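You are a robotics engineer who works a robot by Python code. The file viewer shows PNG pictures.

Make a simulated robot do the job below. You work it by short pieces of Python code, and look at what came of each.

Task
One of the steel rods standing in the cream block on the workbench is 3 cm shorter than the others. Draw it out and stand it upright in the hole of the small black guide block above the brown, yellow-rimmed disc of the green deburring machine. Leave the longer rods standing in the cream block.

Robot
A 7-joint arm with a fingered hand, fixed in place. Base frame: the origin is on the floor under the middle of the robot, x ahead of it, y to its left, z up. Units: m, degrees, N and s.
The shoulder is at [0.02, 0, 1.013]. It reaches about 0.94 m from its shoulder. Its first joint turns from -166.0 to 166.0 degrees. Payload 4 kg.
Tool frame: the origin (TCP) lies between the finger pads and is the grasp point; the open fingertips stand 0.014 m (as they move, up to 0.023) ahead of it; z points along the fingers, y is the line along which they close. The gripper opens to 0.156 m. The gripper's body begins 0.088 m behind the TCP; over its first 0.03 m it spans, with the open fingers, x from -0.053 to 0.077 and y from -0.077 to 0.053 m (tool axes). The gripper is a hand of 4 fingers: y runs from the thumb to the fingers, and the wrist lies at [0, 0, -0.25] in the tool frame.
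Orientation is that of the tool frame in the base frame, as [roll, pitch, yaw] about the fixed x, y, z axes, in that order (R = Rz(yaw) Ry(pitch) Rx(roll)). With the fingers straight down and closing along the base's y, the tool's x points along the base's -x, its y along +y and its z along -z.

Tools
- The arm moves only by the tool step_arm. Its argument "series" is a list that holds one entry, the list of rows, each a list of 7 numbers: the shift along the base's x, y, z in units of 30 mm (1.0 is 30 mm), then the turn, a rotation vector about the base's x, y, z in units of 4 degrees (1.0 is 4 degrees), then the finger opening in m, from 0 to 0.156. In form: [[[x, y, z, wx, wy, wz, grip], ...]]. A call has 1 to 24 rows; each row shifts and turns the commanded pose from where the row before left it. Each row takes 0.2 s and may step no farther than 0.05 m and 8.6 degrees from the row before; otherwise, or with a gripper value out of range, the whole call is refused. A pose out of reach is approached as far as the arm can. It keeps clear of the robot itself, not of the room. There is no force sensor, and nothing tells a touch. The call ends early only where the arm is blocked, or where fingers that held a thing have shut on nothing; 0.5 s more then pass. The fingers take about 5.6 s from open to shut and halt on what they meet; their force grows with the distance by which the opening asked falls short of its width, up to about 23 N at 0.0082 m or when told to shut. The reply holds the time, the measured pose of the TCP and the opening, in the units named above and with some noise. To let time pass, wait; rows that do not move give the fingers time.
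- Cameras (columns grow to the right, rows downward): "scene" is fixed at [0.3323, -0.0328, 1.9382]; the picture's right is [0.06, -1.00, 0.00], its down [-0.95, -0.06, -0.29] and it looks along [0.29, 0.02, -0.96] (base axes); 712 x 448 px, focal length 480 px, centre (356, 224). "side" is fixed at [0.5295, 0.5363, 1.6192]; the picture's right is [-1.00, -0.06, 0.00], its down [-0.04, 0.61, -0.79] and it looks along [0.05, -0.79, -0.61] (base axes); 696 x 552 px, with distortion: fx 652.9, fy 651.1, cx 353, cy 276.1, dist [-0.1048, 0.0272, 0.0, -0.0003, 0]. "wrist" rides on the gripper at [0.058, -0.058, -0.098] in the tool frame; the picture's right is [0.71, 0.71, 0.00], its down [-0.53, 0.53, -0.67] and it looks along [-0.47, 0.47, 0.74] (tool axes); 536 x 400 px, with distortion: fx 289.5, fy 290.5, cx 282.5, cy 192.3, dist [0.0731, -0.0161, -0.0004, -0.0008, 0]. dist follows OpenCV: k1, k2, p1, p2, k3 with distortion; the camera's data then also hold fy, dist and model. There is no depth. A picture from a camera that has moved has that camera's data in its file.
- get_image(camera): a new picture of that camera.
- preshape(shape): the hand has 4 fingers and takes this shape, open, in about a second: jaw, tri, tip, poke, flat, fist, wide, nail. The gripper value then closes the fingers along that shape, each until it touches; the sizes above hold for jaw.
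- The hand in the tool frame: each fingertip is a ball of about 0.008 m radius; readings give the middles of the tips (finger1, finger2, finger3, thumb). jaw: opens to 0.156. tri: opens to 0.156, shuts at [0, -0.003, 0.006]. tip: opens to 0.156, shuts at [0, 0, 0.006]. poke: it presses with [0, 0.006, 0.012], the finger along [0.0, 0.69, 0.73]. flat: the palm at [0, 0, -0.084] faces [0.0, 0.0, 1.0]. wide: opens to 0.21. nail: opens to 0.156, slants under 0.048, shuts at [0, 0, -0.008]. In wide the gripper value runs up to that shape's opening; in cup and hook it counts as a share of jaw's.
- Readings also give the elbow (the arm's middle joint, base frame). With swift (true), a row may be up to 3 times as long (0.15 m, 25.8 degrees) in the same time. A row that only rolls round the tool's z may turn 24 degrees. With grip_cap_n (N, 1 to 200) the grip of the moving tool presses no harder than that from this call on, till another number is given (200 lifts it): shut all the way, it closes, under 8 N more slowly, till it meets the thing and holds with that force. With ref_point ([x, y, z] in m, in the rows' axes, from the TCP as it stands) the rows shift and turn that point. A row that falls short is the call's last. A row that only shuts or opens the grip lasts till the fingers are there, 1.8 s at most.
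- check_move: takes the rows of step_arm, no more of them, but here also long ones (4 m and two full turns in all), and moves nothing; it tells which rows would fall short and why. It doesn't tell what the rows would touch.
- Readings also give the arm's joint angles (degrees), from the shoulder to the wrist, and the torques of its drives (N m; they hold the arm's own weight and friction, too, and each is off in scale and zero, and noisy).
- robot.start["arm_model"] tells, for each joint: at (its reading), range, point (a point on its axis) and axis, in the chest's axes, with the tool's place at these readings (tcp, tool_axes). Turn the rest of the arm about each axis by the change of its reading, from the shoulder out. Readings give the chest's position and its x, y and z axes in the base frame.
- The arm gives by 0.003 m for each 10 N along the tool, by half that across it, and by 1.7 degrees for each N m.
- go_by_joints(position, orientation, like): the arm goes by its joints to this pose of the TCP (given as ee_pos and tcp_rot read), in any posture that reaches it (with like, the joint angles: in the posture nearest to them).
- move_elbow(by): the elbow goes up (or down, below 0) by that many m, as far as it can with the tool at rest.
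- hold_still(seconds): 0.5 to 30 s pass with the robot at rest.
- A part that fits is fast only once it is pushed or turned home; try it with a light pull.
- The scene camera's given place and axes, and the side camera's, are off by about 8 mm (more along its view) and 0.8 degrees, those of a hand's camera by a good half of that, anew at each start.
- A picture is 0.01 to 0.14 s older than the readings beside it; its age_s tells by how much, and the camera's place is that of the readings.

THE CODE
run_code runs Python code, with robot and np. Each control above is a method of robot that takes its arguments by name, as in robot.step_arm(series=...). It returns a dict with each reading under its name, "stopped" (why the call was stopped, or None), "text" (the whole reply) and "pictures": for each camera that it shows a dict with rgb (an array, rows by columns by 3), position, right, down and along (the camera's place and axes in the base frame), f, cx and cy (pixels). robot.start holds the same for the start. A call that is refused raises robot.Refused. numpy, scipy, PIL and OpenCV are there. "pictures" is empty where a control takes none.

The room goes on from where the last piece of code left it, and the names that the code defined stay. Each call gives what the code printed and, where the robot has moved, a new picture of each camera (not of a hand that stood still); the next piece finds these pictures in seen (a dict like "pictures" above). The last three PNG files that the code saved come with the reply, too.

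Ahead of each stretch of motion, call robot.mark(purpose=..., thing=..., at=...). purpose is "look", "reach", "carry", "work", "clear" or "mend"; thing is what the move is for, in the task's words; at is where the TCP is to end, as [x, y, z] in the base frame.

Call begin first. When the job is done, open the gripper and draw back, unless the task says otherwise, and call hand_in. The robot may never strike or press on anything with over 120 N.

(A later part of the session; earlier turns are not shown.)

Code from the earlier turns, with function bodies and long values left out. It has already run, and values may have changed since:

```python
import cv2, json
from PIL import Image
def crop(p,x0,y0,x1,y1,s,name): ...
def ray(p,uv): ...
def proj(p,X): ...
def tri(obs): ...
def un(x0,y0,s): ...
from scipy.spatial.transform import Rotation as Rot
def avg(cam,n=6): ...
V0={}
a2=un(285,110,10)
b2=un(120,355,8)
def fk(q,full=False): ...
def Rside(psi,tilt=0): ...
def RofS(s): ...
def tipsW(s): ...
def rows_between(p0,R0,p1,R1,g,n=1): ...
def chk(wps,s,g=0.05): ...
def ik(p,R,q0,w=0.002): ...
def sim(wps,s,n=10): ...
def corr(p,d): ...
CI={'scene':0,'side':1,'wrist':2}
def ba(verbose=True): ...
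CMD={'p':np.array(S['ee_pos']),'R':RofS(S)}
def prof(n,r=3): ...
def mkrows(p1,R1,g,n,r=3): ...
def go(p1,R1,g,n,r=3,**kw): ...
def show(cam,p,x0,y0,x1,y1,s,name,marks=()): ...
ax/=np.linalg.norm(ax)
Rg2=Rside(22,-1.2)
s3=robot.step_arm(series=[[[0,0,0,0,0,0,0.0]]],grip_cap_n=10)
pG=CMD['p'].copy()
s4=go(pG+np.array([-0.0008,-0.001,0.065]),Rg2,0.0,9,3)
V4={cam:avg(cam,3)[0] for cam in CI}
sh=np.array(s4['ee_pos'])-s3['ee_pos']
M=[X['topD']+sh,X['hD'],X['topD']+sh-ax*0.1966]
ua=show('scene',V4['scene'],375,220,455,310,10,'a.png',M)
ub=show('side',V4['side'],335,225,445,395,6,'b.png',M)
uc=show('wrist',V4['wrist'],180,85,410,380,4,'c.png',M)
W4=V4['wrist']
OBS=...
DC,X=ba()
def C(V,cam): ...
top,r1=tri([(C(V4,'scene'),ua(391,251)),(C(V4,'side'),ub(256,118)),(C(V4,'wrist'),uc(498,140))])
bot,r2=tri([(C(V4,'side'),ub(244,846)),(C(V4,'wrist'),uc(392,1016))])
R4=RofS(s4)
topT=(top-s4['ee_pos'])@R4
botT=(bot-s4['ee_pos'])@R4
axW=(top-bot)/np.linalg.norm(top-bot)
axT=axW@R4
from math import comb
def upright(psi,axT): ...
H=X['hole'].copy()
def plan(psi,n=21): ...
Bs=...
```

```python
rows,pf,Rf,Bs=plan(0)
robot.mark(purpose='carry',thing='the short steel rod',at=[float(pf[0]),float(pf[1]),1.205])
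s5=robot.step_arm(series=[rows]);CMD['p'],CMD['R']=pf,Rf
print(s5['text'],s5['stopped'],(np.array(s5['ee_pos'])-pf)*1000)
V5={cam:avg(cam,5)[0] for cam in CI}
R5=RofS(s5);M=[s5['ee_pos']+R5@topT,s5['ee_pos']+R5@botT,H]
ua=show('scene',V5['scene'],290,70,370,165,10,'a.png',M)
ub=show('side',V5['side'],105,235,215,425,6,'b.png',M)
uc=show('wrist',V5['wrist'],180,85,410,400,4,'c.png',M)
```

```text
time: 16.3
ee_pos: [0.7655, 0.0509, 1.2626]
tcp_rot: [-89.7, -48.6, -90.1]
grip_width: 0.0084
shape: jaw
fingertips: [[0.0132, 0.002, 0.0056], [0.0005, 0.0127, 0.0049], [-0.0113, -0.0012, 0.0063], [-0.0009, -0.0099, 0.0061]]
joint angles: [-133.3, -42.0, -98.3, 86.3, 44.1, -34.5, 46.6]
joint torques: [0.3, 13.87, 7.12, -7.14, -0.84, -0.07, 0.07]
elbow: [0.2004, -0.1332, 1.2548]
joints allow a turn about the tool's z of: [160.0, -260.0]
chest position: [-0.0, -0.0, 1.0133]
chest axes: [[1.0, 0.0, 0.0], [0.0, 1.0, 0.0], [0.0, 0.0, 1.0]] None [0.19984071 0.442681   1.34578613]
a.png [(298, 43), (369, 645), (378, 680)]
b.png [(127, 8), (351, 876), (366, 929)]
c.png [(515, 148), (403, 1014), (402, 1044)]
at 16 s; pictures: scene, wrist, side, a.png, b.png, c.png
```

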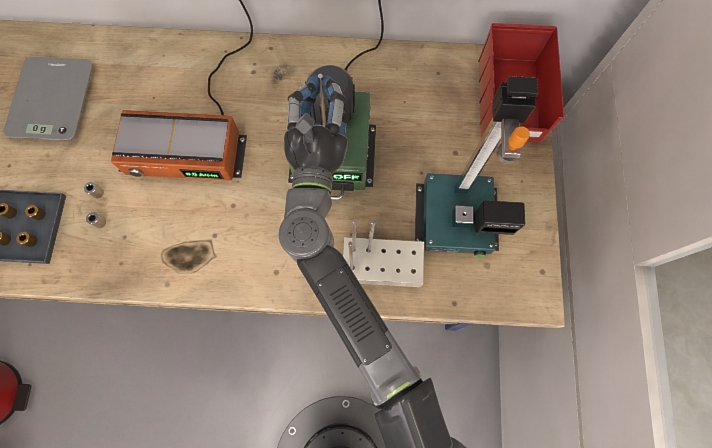

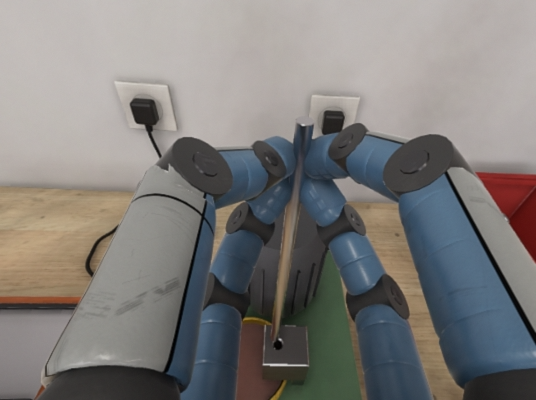

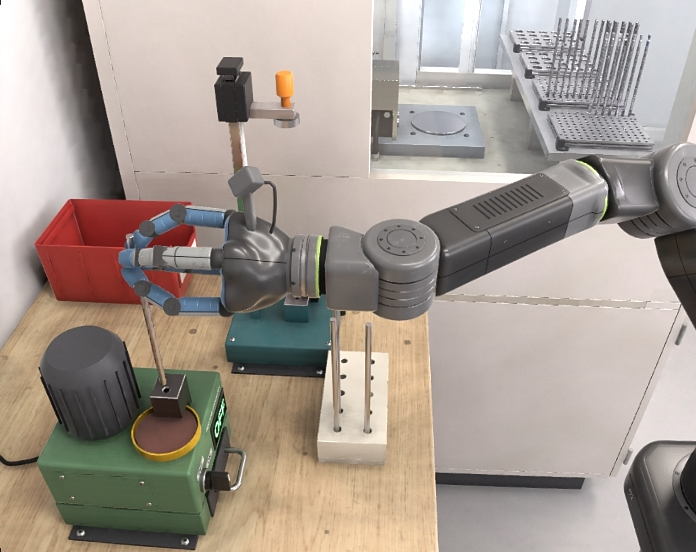

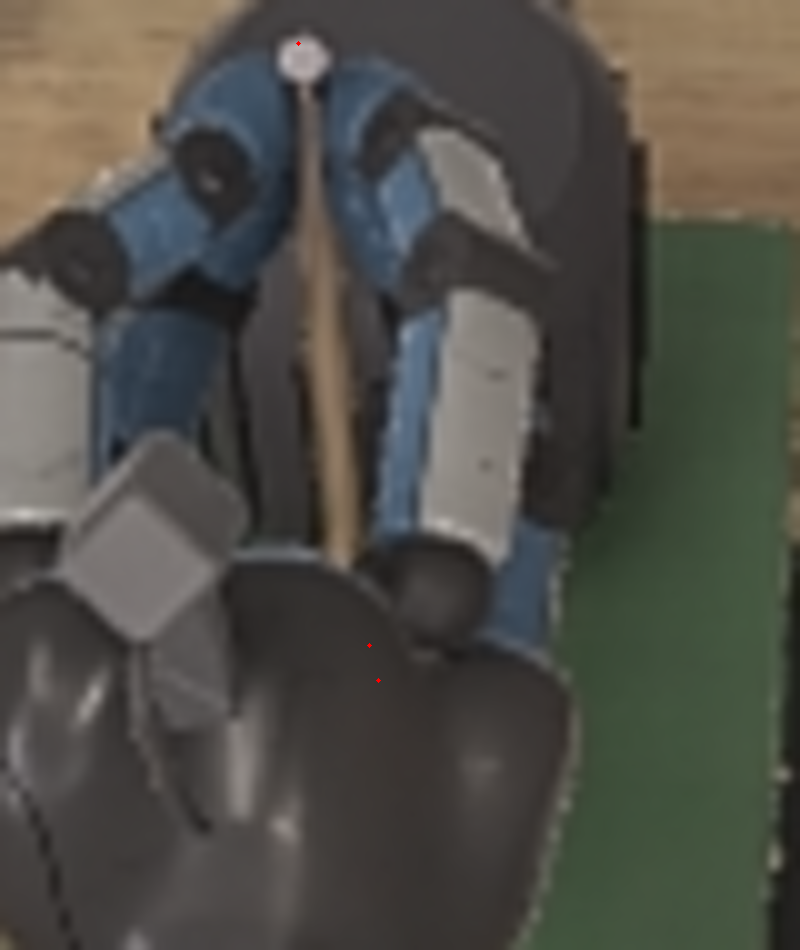

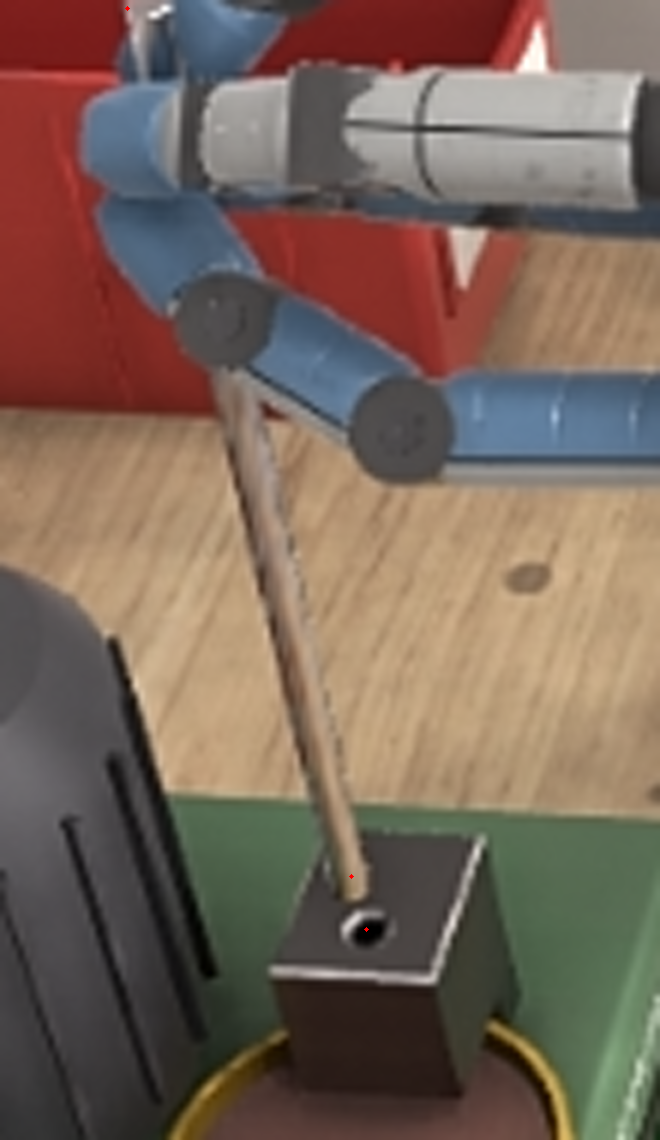

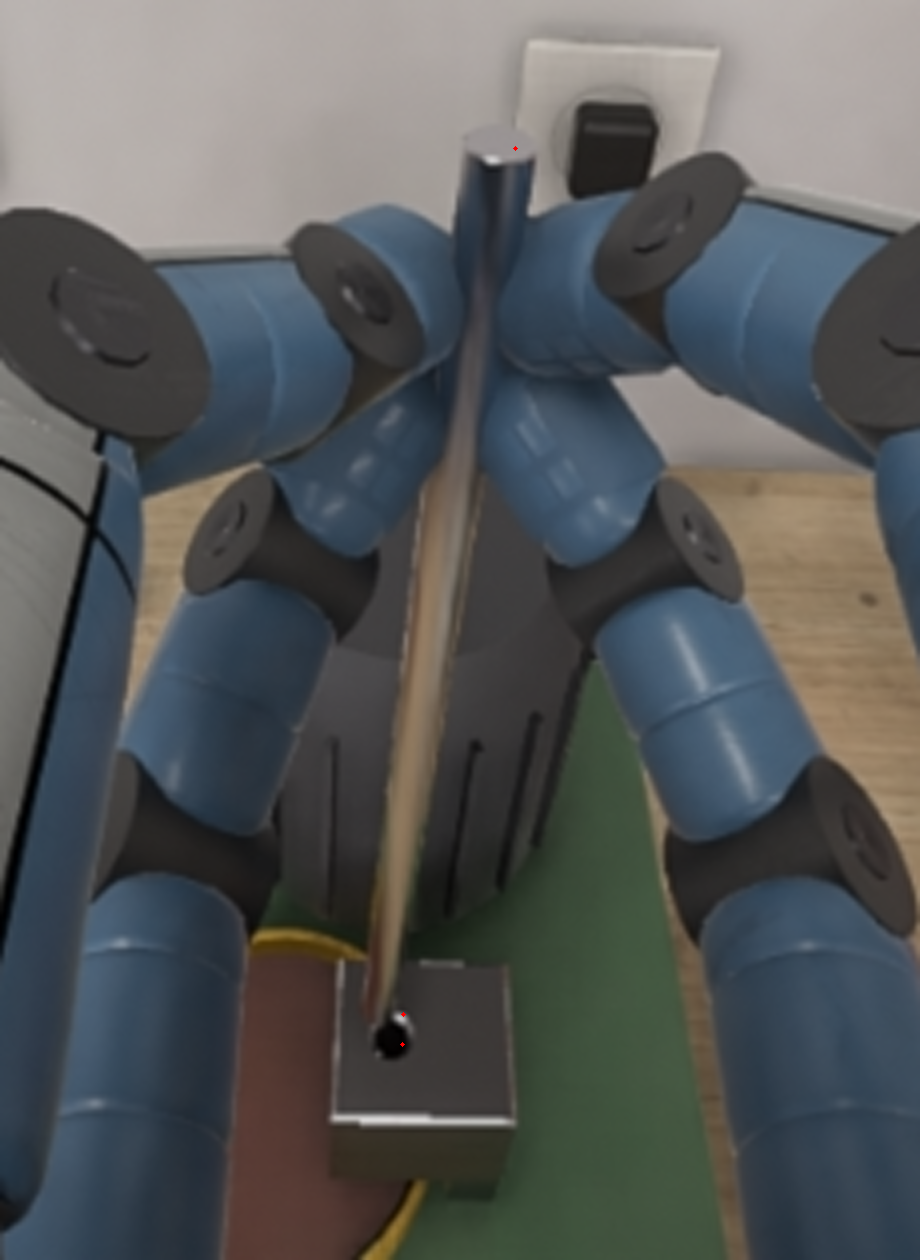

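```python
def zoom(p,x0,y0,x1,y1,s,name,gam=0.7):
    c=cv2.resize(np.ascontiguousarray(p['rgb'][y0:y1,x0:x1]).astype(np.float32),None,fx=s,fy=s,interpolation=cv2.INTER_CUBIC).clip(0,255)
    Image.fromarray((255*(c/255)**gam).astype(np.uint8)).save(name);return un(x0,y0,s)
zb=zoom(V5['side'],145,360,195,410,18,'a.png')
zc=zoom(V5['wrist'],255,315,315,372,16,'b.png')
zd=zoom(V5['side'],110,220,160,270,14,'c.png')
print((V5['wrist']['position']-s5['ee_pos'])@R5,(V4['wrist']['position']-s4['ee_pos'])@R4)
```

```text
[ 0.0590238  -0.05832604 -0.09980368] [ 0.05855964 -0.05620577 -0.09859954]
at 16 s; pictures: a.png, b.png, c.png
```

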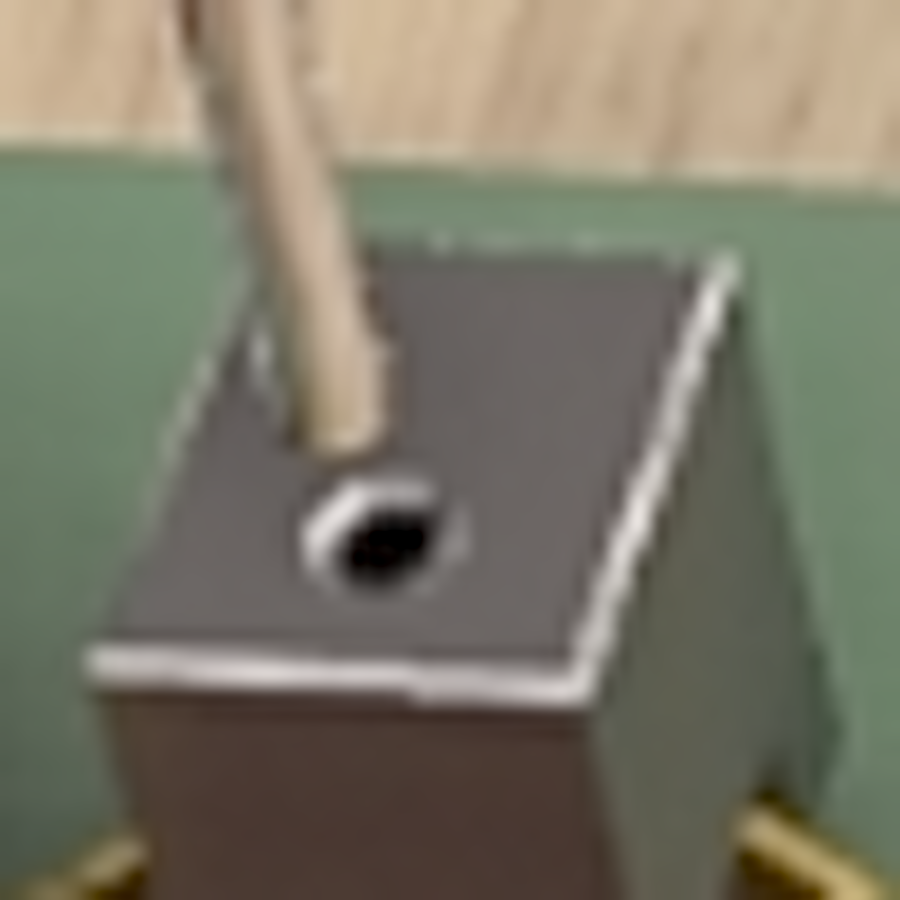

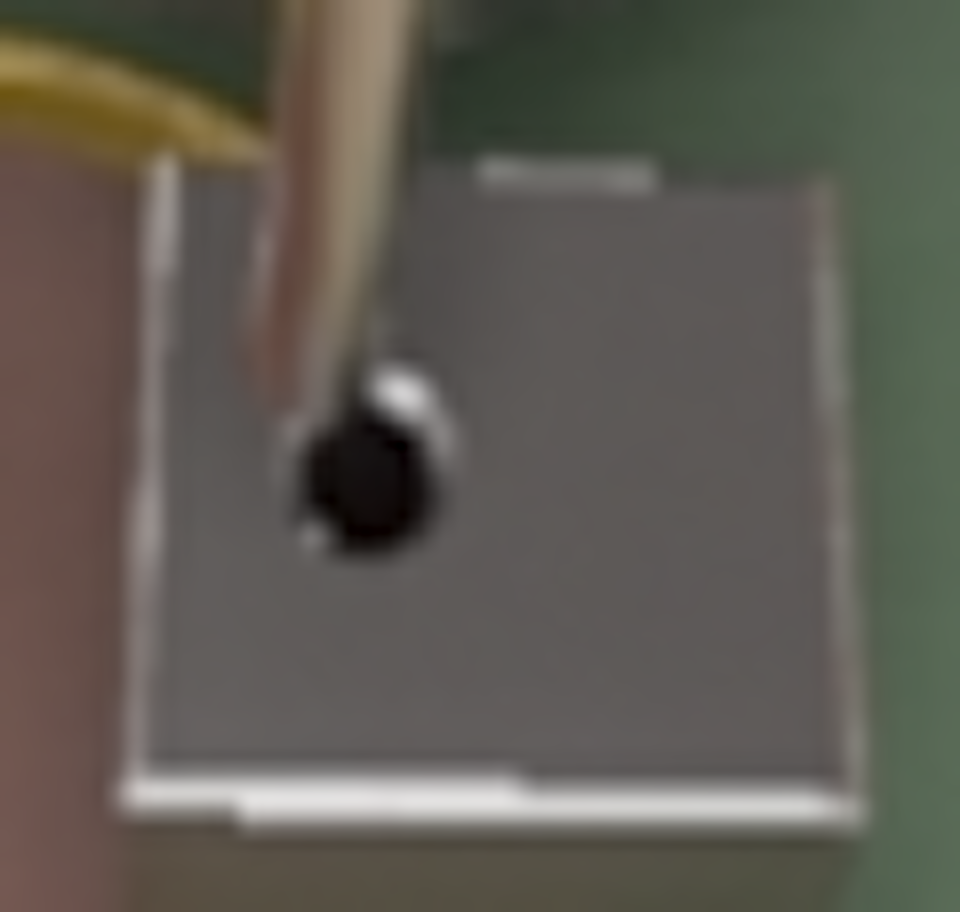

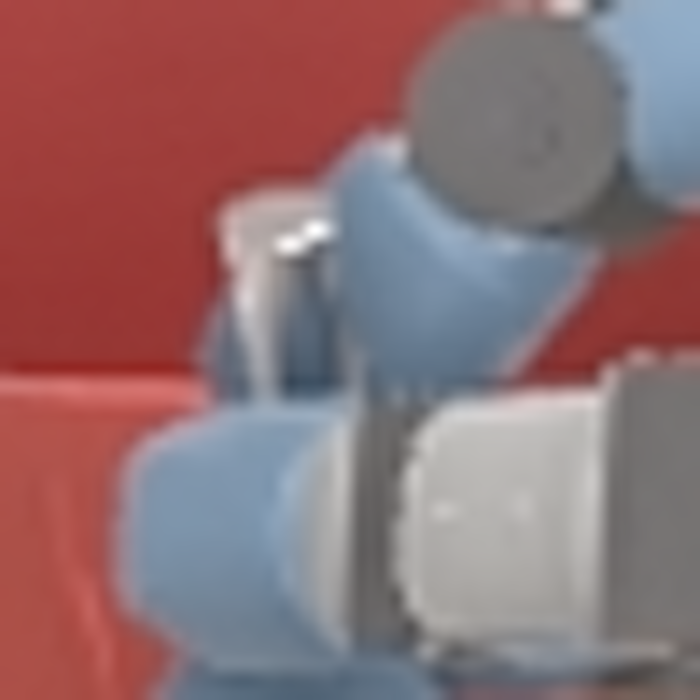

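```python
h5,r0=tri([(C(V5,'side'),zb(383,535)),(C(V5,'wrist'),zc(368,462))])
b5,r1=tri([(C(V5,'side'),zb(335,423)),(C(V5,'wrist'),zc(313,360))])
t5,r2=tri([(C(V5,'side'),zd(277,222)),(C(V5,'wrist'),uc(499,145))])
t5b,r3=tri([(C(V5,'side'),zd(277,222)),(C(V5,'scene'),ua(304,59))])
print(h5,r0,b5,r1,t5,r2,t5b,r3);print((b5-h5)*1000,(t5-b5)*1000,(t5b-H)*1000,(t5-h5)*1000)
# disc height from the start pictures: circle fits on the yellow rim and the brown face
for nm,os_,ob in(('rim',a2(303,355),b2(368,597)),):
    print(nm,tri([(C(V0,'scene'),os_),(C(V0,'side'),ob)]))
o,v=ray(C(V0,'side'),b2(497,498));t=(X['gNL'][1]-o[1])/v[1];print('guide underside',o+t*v)
```

```text
[0.76760014 0.04968408 1.08006569] [1.0, 1.0] [0.76698379 0.05316101 1.09409728] [0.9, 0.9] [0.76395765 0.04978788 1.29034306] [0.2, 0.2] [0.76555716 0.04656363 1.28793935] [0.1, 0.1]
[-0.61635628  3.47693251 14.03159481] [ -3.02613896  -3.37312282 196.24578084] [ -2.66201222  -0.67591715 211.13163592] [-3.64249524e+00  1.03809695e-01  2.10277376e+02]
rim (array([0.76792737, 0.07474981, 1.04030356]), [0.7, 0.7])
guide underside [0.75193472 0.05874863 1.04398203]
at 16 s; pictures: none, as the robot has not moved
```

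```python
def fix(b,t,h,dz,tcp):
    a=(t-b)/np.linalg.norm(t-b);dR=Rot.from_rotvec(np.cross(a,[0,0,1])).as_matrix()
    new=h+[0,0,dz]+dR@(tcp-b)
    return CMD['p']+new-tcp,dR@CMD['R']
t5m=t5+[0.0005,-0.0003,0]
p6,R6=fix(b5,t5m,h5,0.005,np.array(s5['ee_pos']))
print((p6-CMD['p'])*1000)
s6=go(p6,R6,0.0,4,1)
V6={cam:avg(cam,5)[0] for cam in CI}
zb=zoom(V6['side'],145,360,195,410,18,'a.png')
zc=zoom(V6['wrist'],250,312,310,369,16,'b.png')
za=zoom(V6['scene'],295,62,350,135,12,'c.png')
```

```text
[ 2.78502688 -0.32358522 -9.01364815]
time: 17.7
ee_pos: [0.7661, 0.0501, 1.2543]
tcp_rot: [-90.6, -49.7, -89.3]
grip_width: 0.0083
shape: jaw
fingertips: [[0.0132, 0.002, 0.0056], [0.0005, 0.0127, 0.0049], [-0.0113, -0.0012, 0.0063], [-0.0009, -0.0099, 0.0061]]
joint angles: [-133.7, -42.4, -99.1, 86.5, 43.7, -34.5, 46.0]
joint torques: [-0.02, 14.57, 7.05, -7.1, -0.68, -0.17, 0.05]
elbow: [0.202, -0.136, 1.2549]
joints allow a turn about the tool's z of: [170.0, -260.0]
chest position: [-0.0, -0.0, 1.0133]
chest axes: [[1.0, 0.0, 0.0], [0.0, 1.0, 0.0], [0.0, 0.0, 1.0]]
stopped None err mm [-2.  -0.   2.1] deg [0.06 0.02 0.23]
at 18 s; pictures: scene, wrist, side, a.png, b.png, c.png
```

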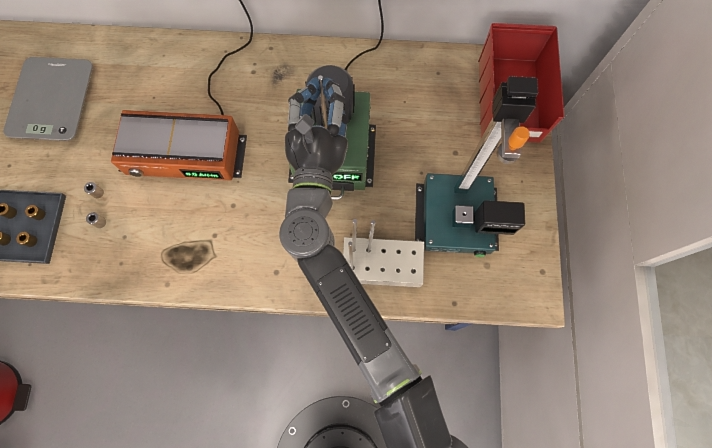

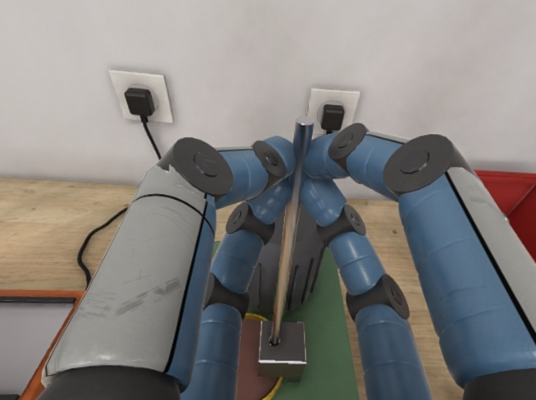

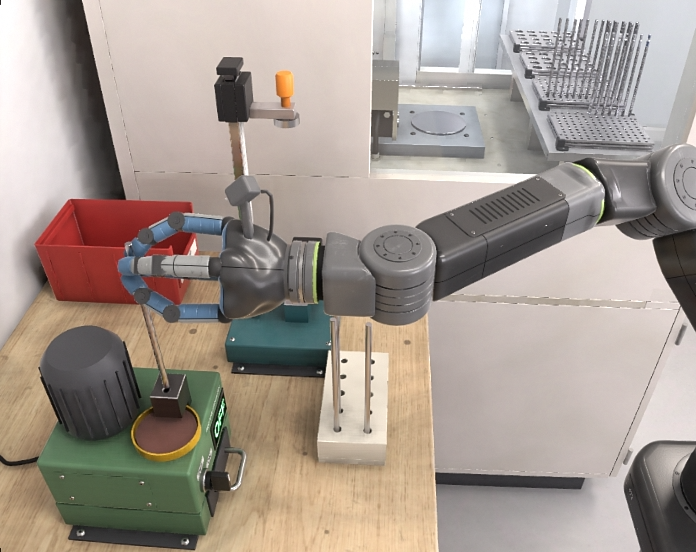

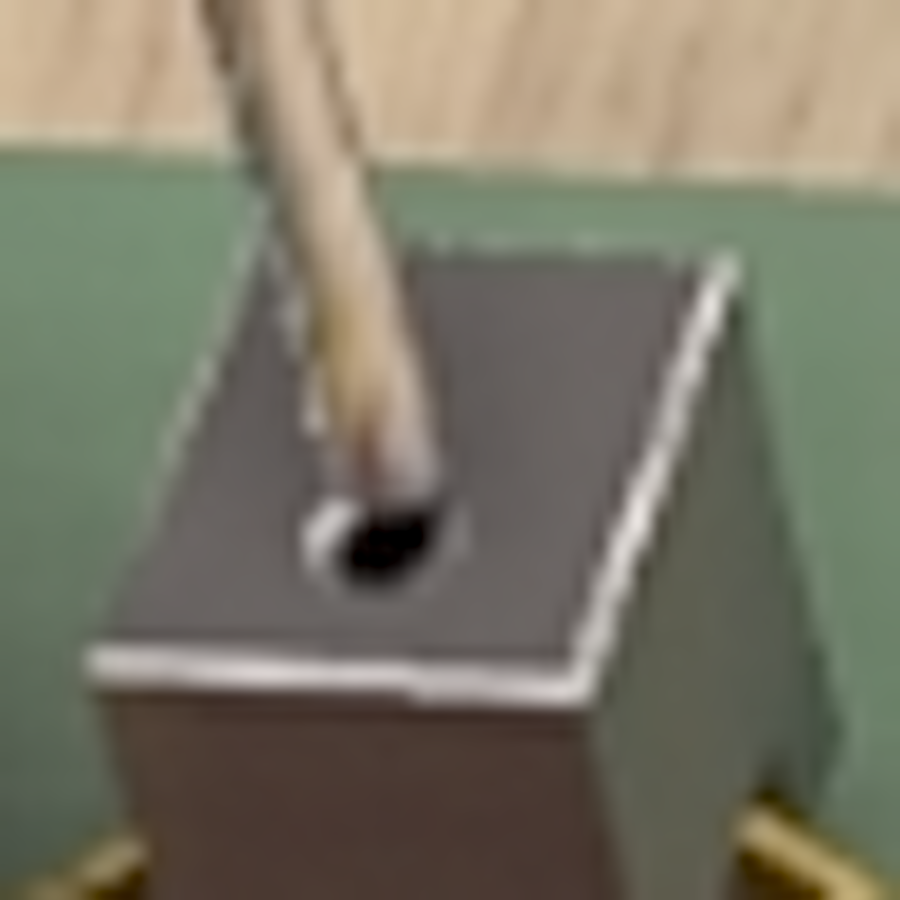

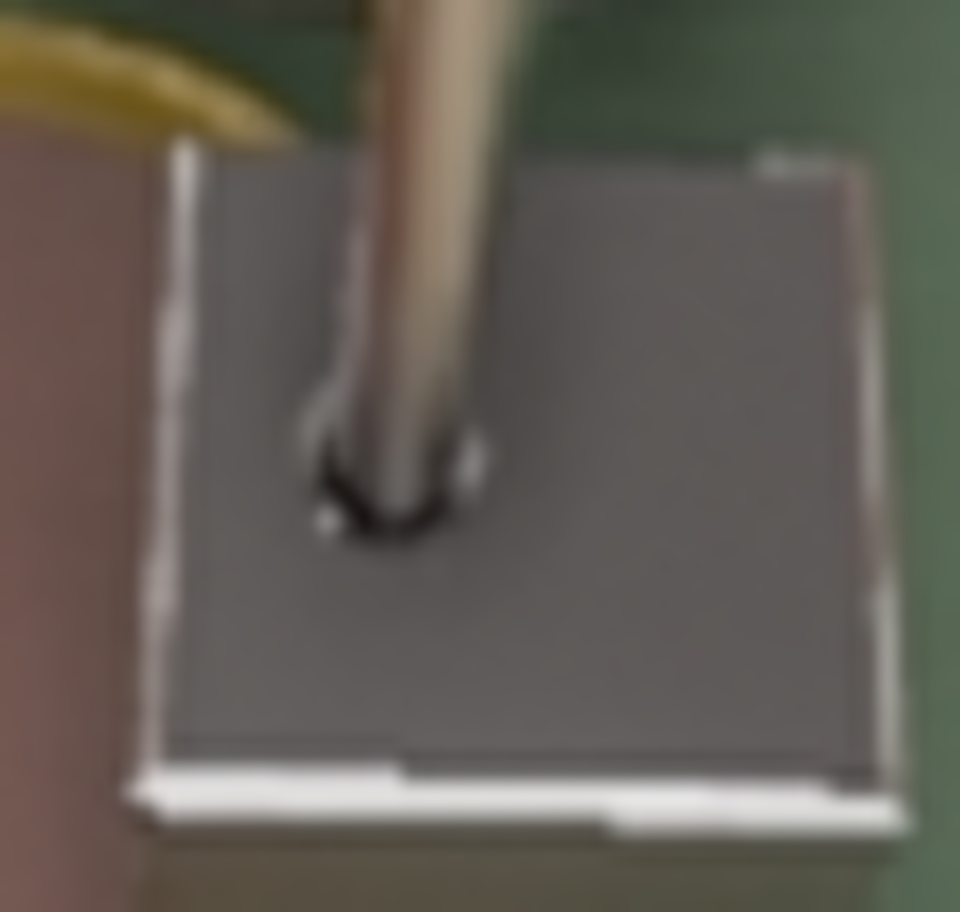

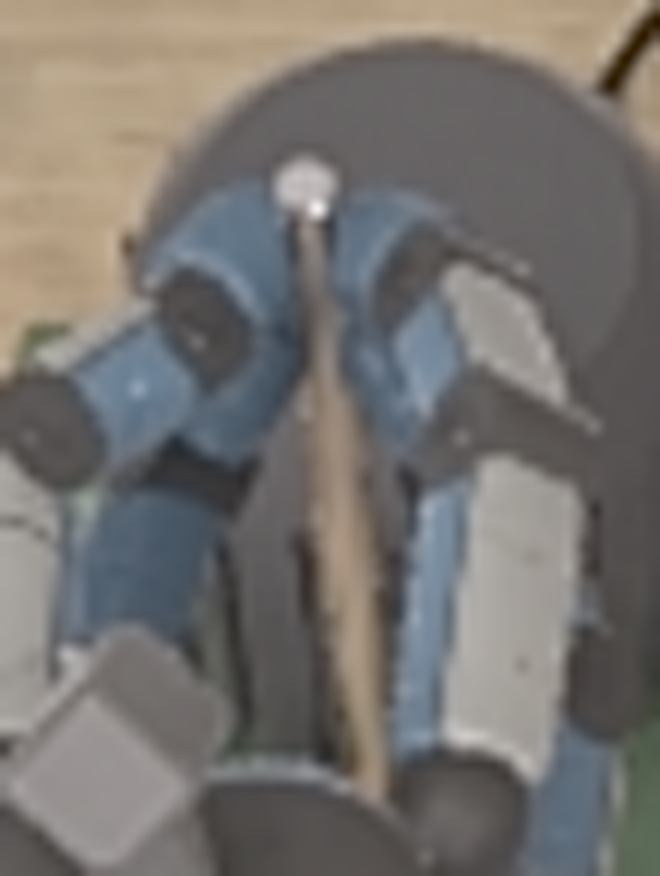

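```python
h6,r0=tri([(C(V6,'side'),zb(383,535)),(C(V6,'wrist'),zc(393,452))])
b6,r1=tri([(C(V6,'side'),zb(384,472)),(C(V6,'wrist'),zc(401,451))])
print(r0,r1,(b6-h6)*1000)
```

```text
[1.0, 1.0] [0.5, 0.5] [-1.58618869 -0.10034835  5.60501116]
at 18 s; pictures: none, as the robot has not moved
```

```python
s7=go(CMD['p']+[0.0014,0,-0.004],CMD['R'],0.0,2,0)
V7={cam:avg(cam,5)[0] for cam in ('side','wrist')}
zb=zoom(V7['side'],145,360,195,410,18,'a.png')
zc=zoom(V7['wrist'],250,312,310,369,16,'b.png')
```

```text
time: 18.7
ee_pos: [0.7683, 0.0516, 1.2497]
tcp_rot: [-90.6, -49.7, -89.3]
grip_width: 0.0075
shape: jaw
fingertips: [[0.0132, 0.002, 0.0056], [0.0005, 0.0127, 0.0049], [-0.0113, -0.0012, 0.0063], [-0.0009, -0.0099, 0.0061]]
joint angles: [-134.1, -43.0, -99.3, 86.4, 43.0, -34.7, 46.2]
joint torques: [-0.24, 14.45, 7.23, -7.2, -0.72, -0.18, 0.07]
elbow: [0.2022, -0.1388, 1.2457]
joints allow a turn about the tool's z of: [160.0, -260.0]
chest position: [-0.0, -0.0, 1.0133]
chest axes: [[1.0, 0.0, 0.0], [0.0, 1.0, 0.0], [0.0, 0.0, 1.0]]
stopped None err mm [-1.2  1.5  1.5] deg [0.06 0.02 0.23]
at 19 s; pictures: scene, wrist, side, a.png, b.png
```

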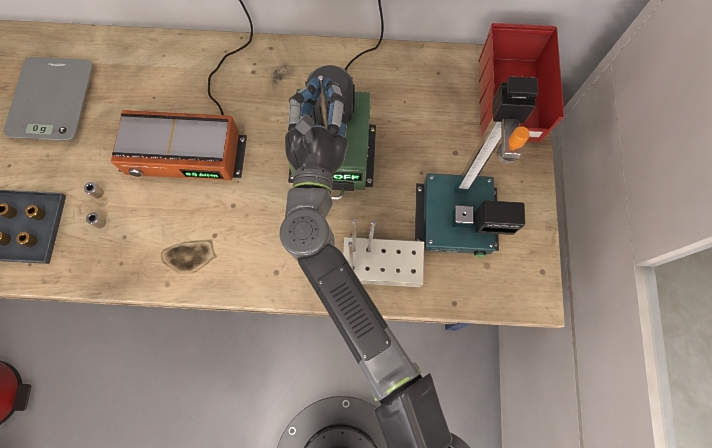

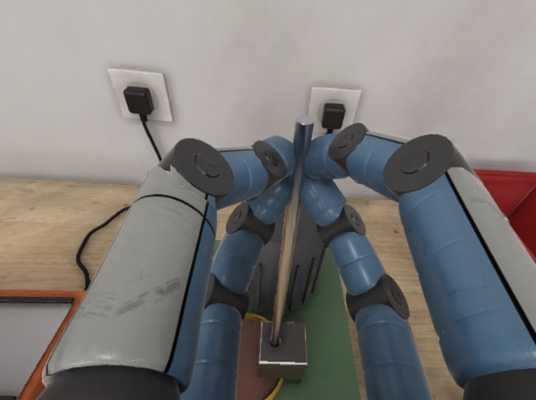

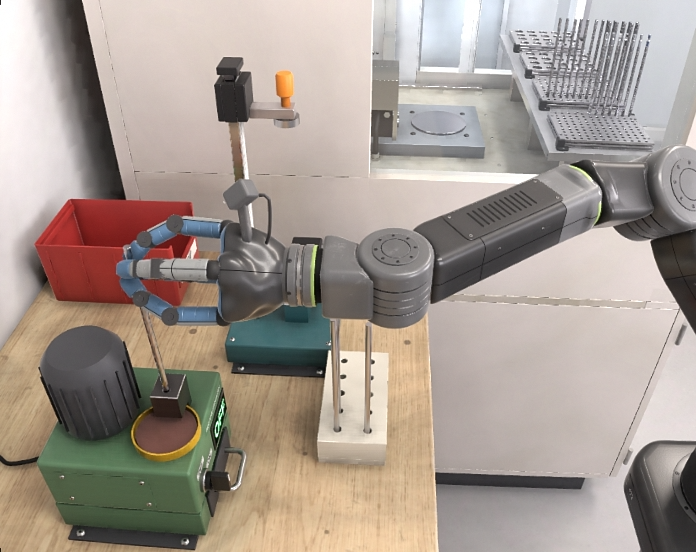

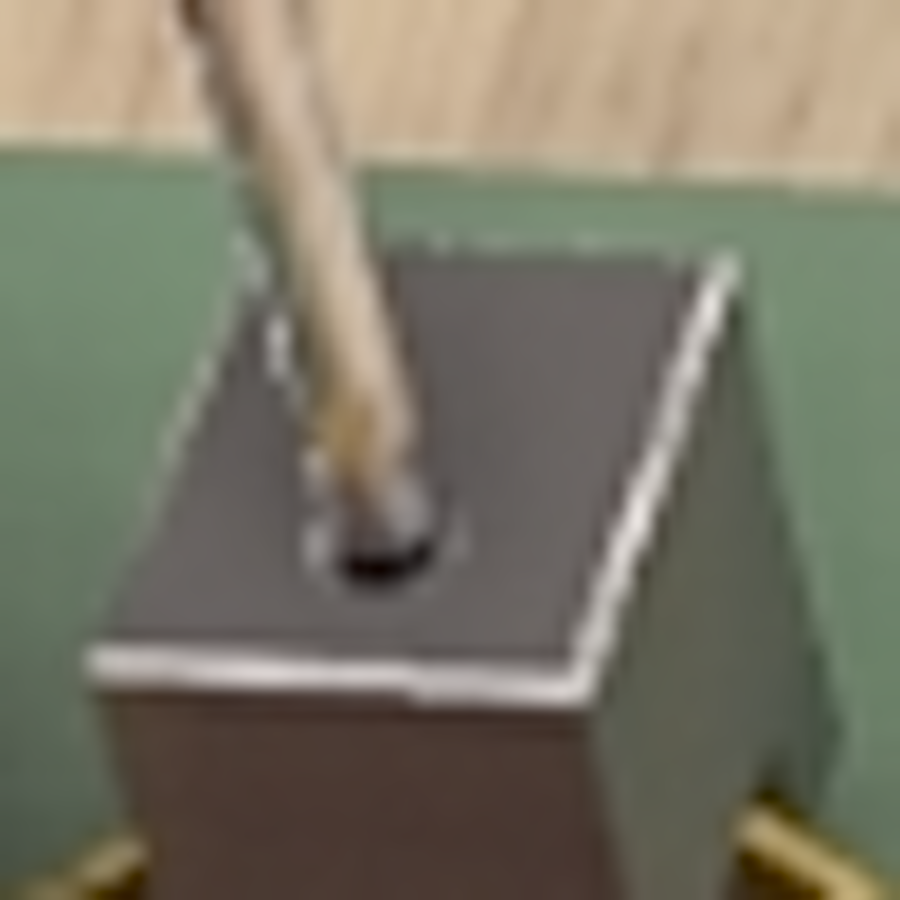

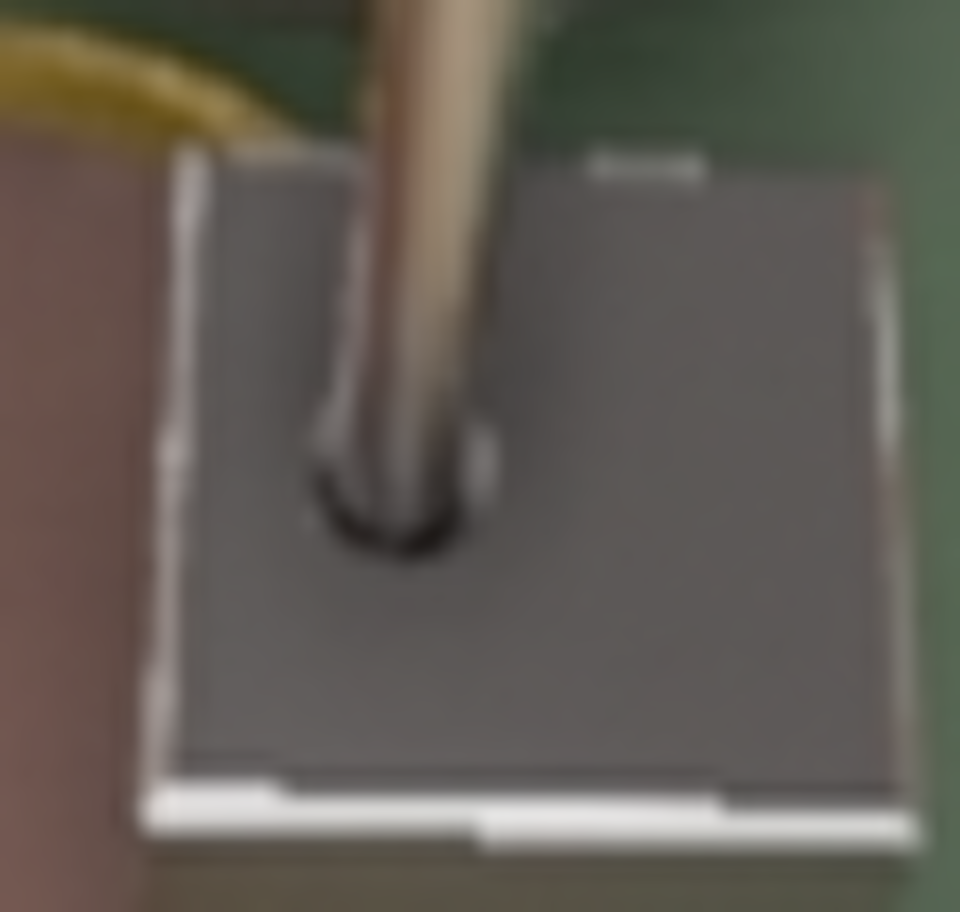

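```python
s8=go(CMD['p']+[0,0,-0.016],CMD['R'],0.0,6,1)
V8={cam:avg(cam,3)[0] for cam in ('side','wrist')}
zb=zoom(V8['side'],105,235,225,450,5,'a.png',1)
im=np.hstack([V7['wrist']['rgb'][105:395,240:340],V8['wrist']['rgb'][105:395,240:340]])
crop(im,0,0,200,290,4,'b.png')
```

```text
time: 20.5
ee_pos: [0.7696, 0.0515, 1.2327]
tcp_rot: [-90.5, -49.6, -89.3]
grip_width: 0.0075
shape: jaw
fingertips: [[0.0132, 0.002, 0.0056], [-0.0004, 0.0116, 0.006], [-0.0113, -0.0012, 0.0063], [-0.0009, -0.0099, 0.0061]]
joint angles: [-133.7, -44.7, -99.0, 88.3, 39.3, -36.1, 48.6]
joint torques: [-0.49, 14.9, 7.43, -6.93, -0.72, -0.18, 0.04]
elbow: [0.2066, -0.1438, 1.2433]
joints allow a turn about the tool's z of: [160.0, -260.0]
chest position: [-0.0, -0.0, 1.0133]
chest axes: [[1.0, 0.0, 0.0], [0.0, 1.0, 0.0], [0.0, 0.0, 1.0]]
stopped None err mm [0.1 1.4 0.5] deg [ 0.16 -0.05  0.31]
at 20 s; pictures: scene, wrist, side, a.png, b.png
```

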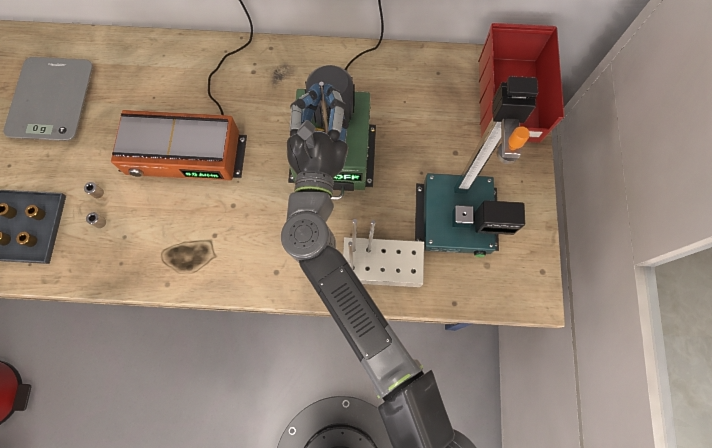

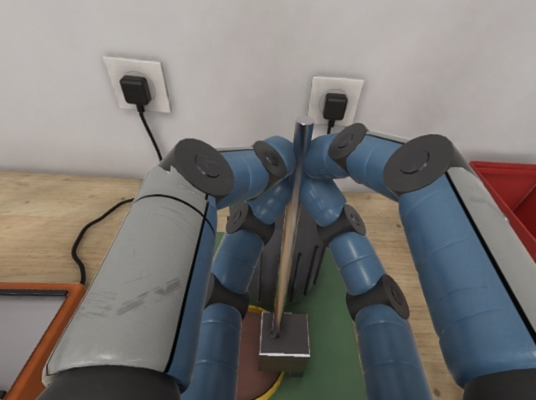

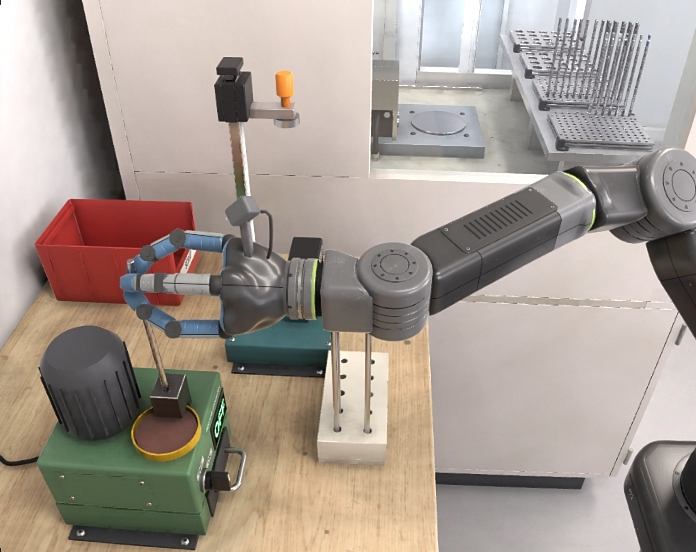

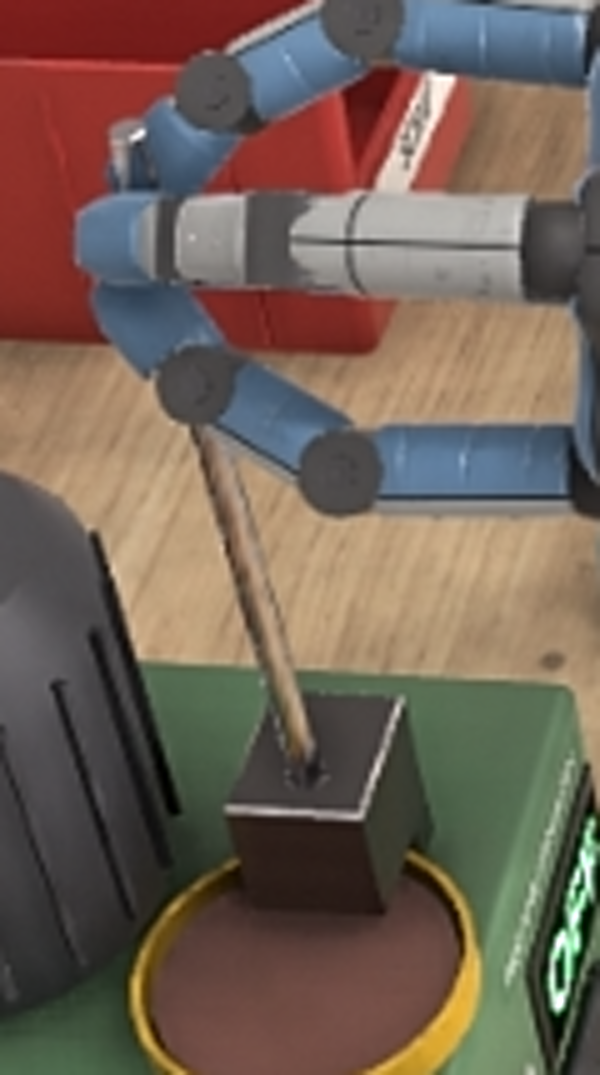

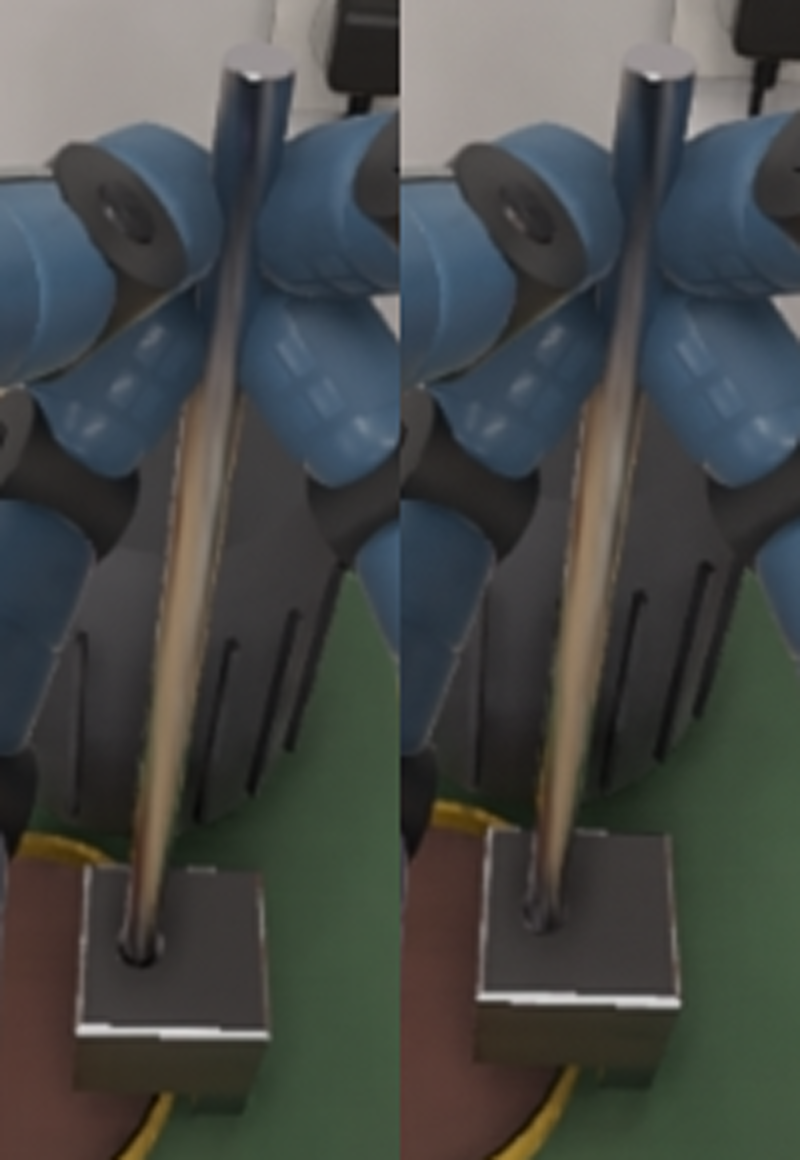

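```python
s9=go(CMD['p']+[-0.0005,0,-0.026],CMD['R'],0.0,9,2)
V9={cam:avg(cam,3)[0] for cam in CI}
zb=zoom(V9['side'],105,235,225,450,5,'a.png',1)
im=np.hstack([V8['wrist']['rgb'][105:395,240:340],V9['wrist']['rgb'][105:395,240:340]])
crop(im,0,0,200,290,4,'b.png')
```

```text
time: 22.9
ee_pos: [0.7684, 0.0502, 1.2092]
tcp_rot: [-90.5, -49.6, -89.3]
grip_width: 0.0077
shape: jaw
fingertips: [[0.0132, 0.002, 0.0056], [-0.0004, 0.0126, 0.0044], [-0.0113, -0.0012, 0.0063], [-0.0009, -0.0099, 0.0061]]
joint angles: [-133.1, -47.2, -98.9, 91.0, 34.4, -38.1, 51.6]
joint torques: [0.01, 15.27, 7.45, -6.61, -0.63, -0.21, 0.05]
elbow: [0.2107, -0.1516, 1.2288]
joints allow a turn about the tool's z of: [160.0, -260.0]
chest position: [-0.0, -0.0, 1.0133]
chest axes: [[1.0, 0.0, 0.0], [0.0, 1.0, 0.0], [0.0, 0.0, 1.0]]
stopped None err mm [-0.6  0.1  3. ] deg [ 0.16 -0.05  0.31]
at 23 s; pictures: scene, wrist, side, a.png, b.png
```

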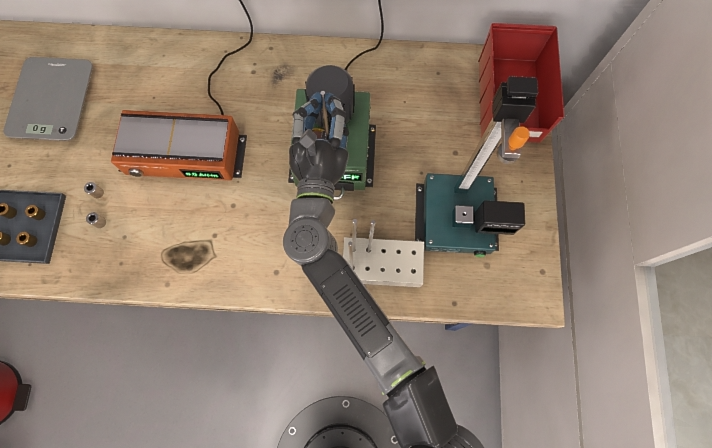

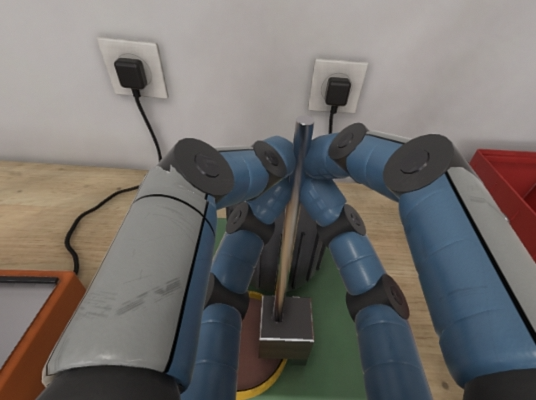

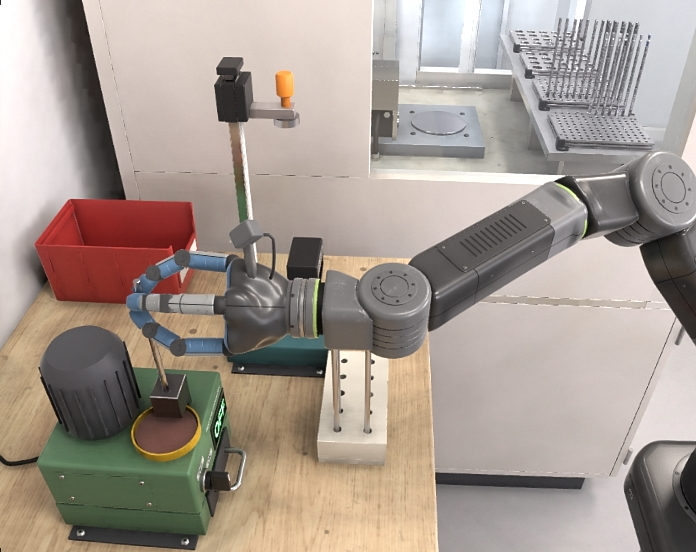

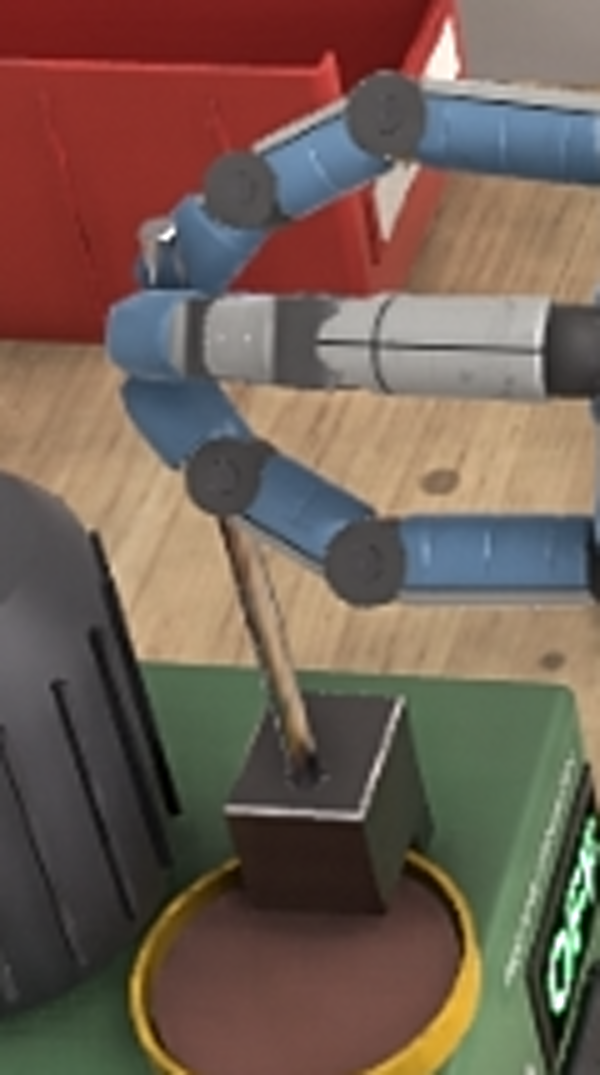

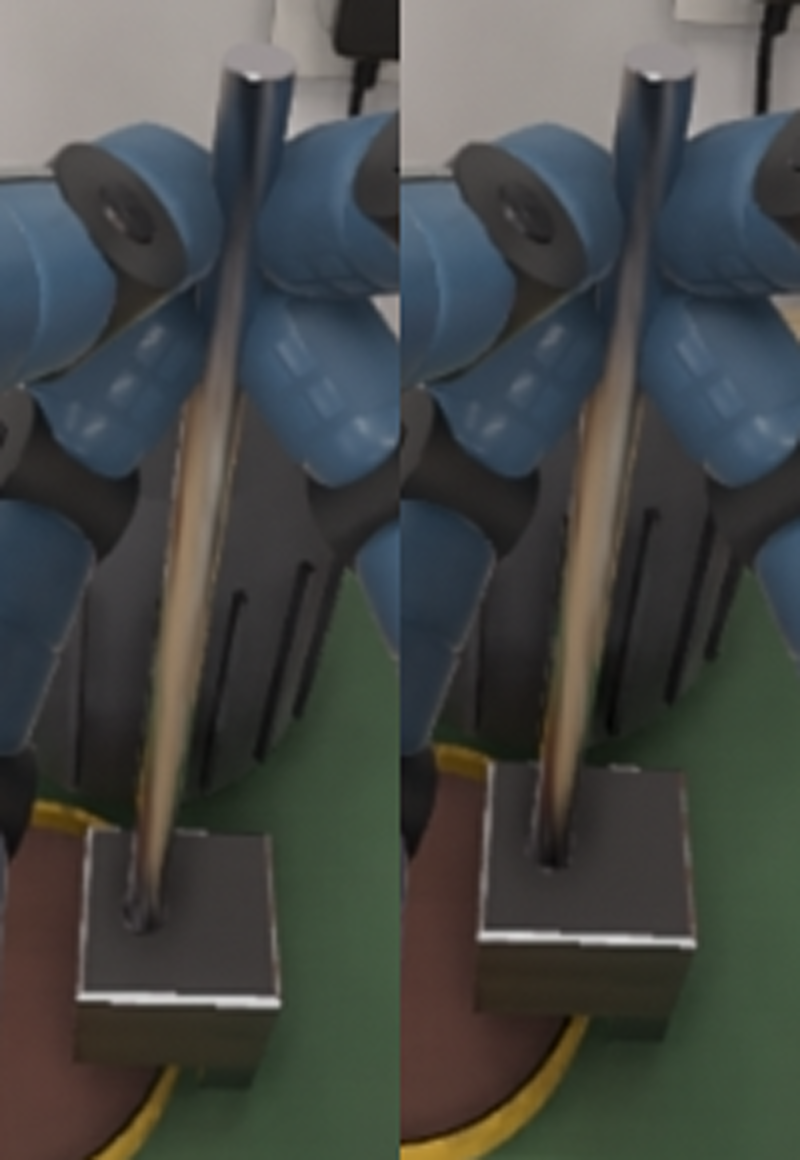

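```python
s10=go(CMD['p']+[0,0,-0.003],CMD['R'],0.0,2,0)
V10={cam:avg(cam,3)[0] for cam in CI}
print([V['wrist']['position'] for V in (V7,V8,V9,V10)])
im=np.hstack([V9['wrist']['rgb'][105:395,240:340],V10['wrist']['rgb'][105:395,240:340]])
crop(im,0,0,200,290,4,'b.png')
im=np.hstack([V9['side']['rgb'][265:325,120:170],V10['side']['rgb'][265:325,120:170]])
crop(im,0,0,100,60,10,'a.png')
```

```text
time: 23.9
ee_pos: [0.7676, 0.0502, 1.2071]
tcp_rot: [-90.3, -49.6, -89.6]
grip_width: 0.0085
shape: jaw
fingertips: [[0.0132, 0.002, 0.0056], [0.0013, 0.012, 0.0049], [-0.0112, -0.0023, 0.0062], [-0.0009, -0.0099, 0.0061]]
joint angles: [-133.1, -47.5, -98.8, 91.3, 33.7, -38.4, 52.0]
joint torques: [-0.12, 12.08, 5.24, -4.13, 0.03, -0.03, 0.06]
elbow: [0.2132, -0.1534, 1.2303]
joints allow a turn about the tool's z of: [160.0, -260.0]
chest position: [-0.0001, -0.0, 1.0133]
chest axes: [[1.0, 0.0, 0.0001], [0.0, 1.0, 0.0], [-0.0001, 0.0, 1.0]]
stopped None err mm [-1.4  0.1  3.9] deg [ 0.16 -0.18  0.16]
[array([0.671 , 0.0582, 1.3329]), array([0.6712, 0.0575, 1.3159]), array([0.6691, 0.0568, 1.2909]), array([0.67  , 0.0572, 1.2889])]
at 24 s; pictures: scene, wrist, side, b.png, a.png
```

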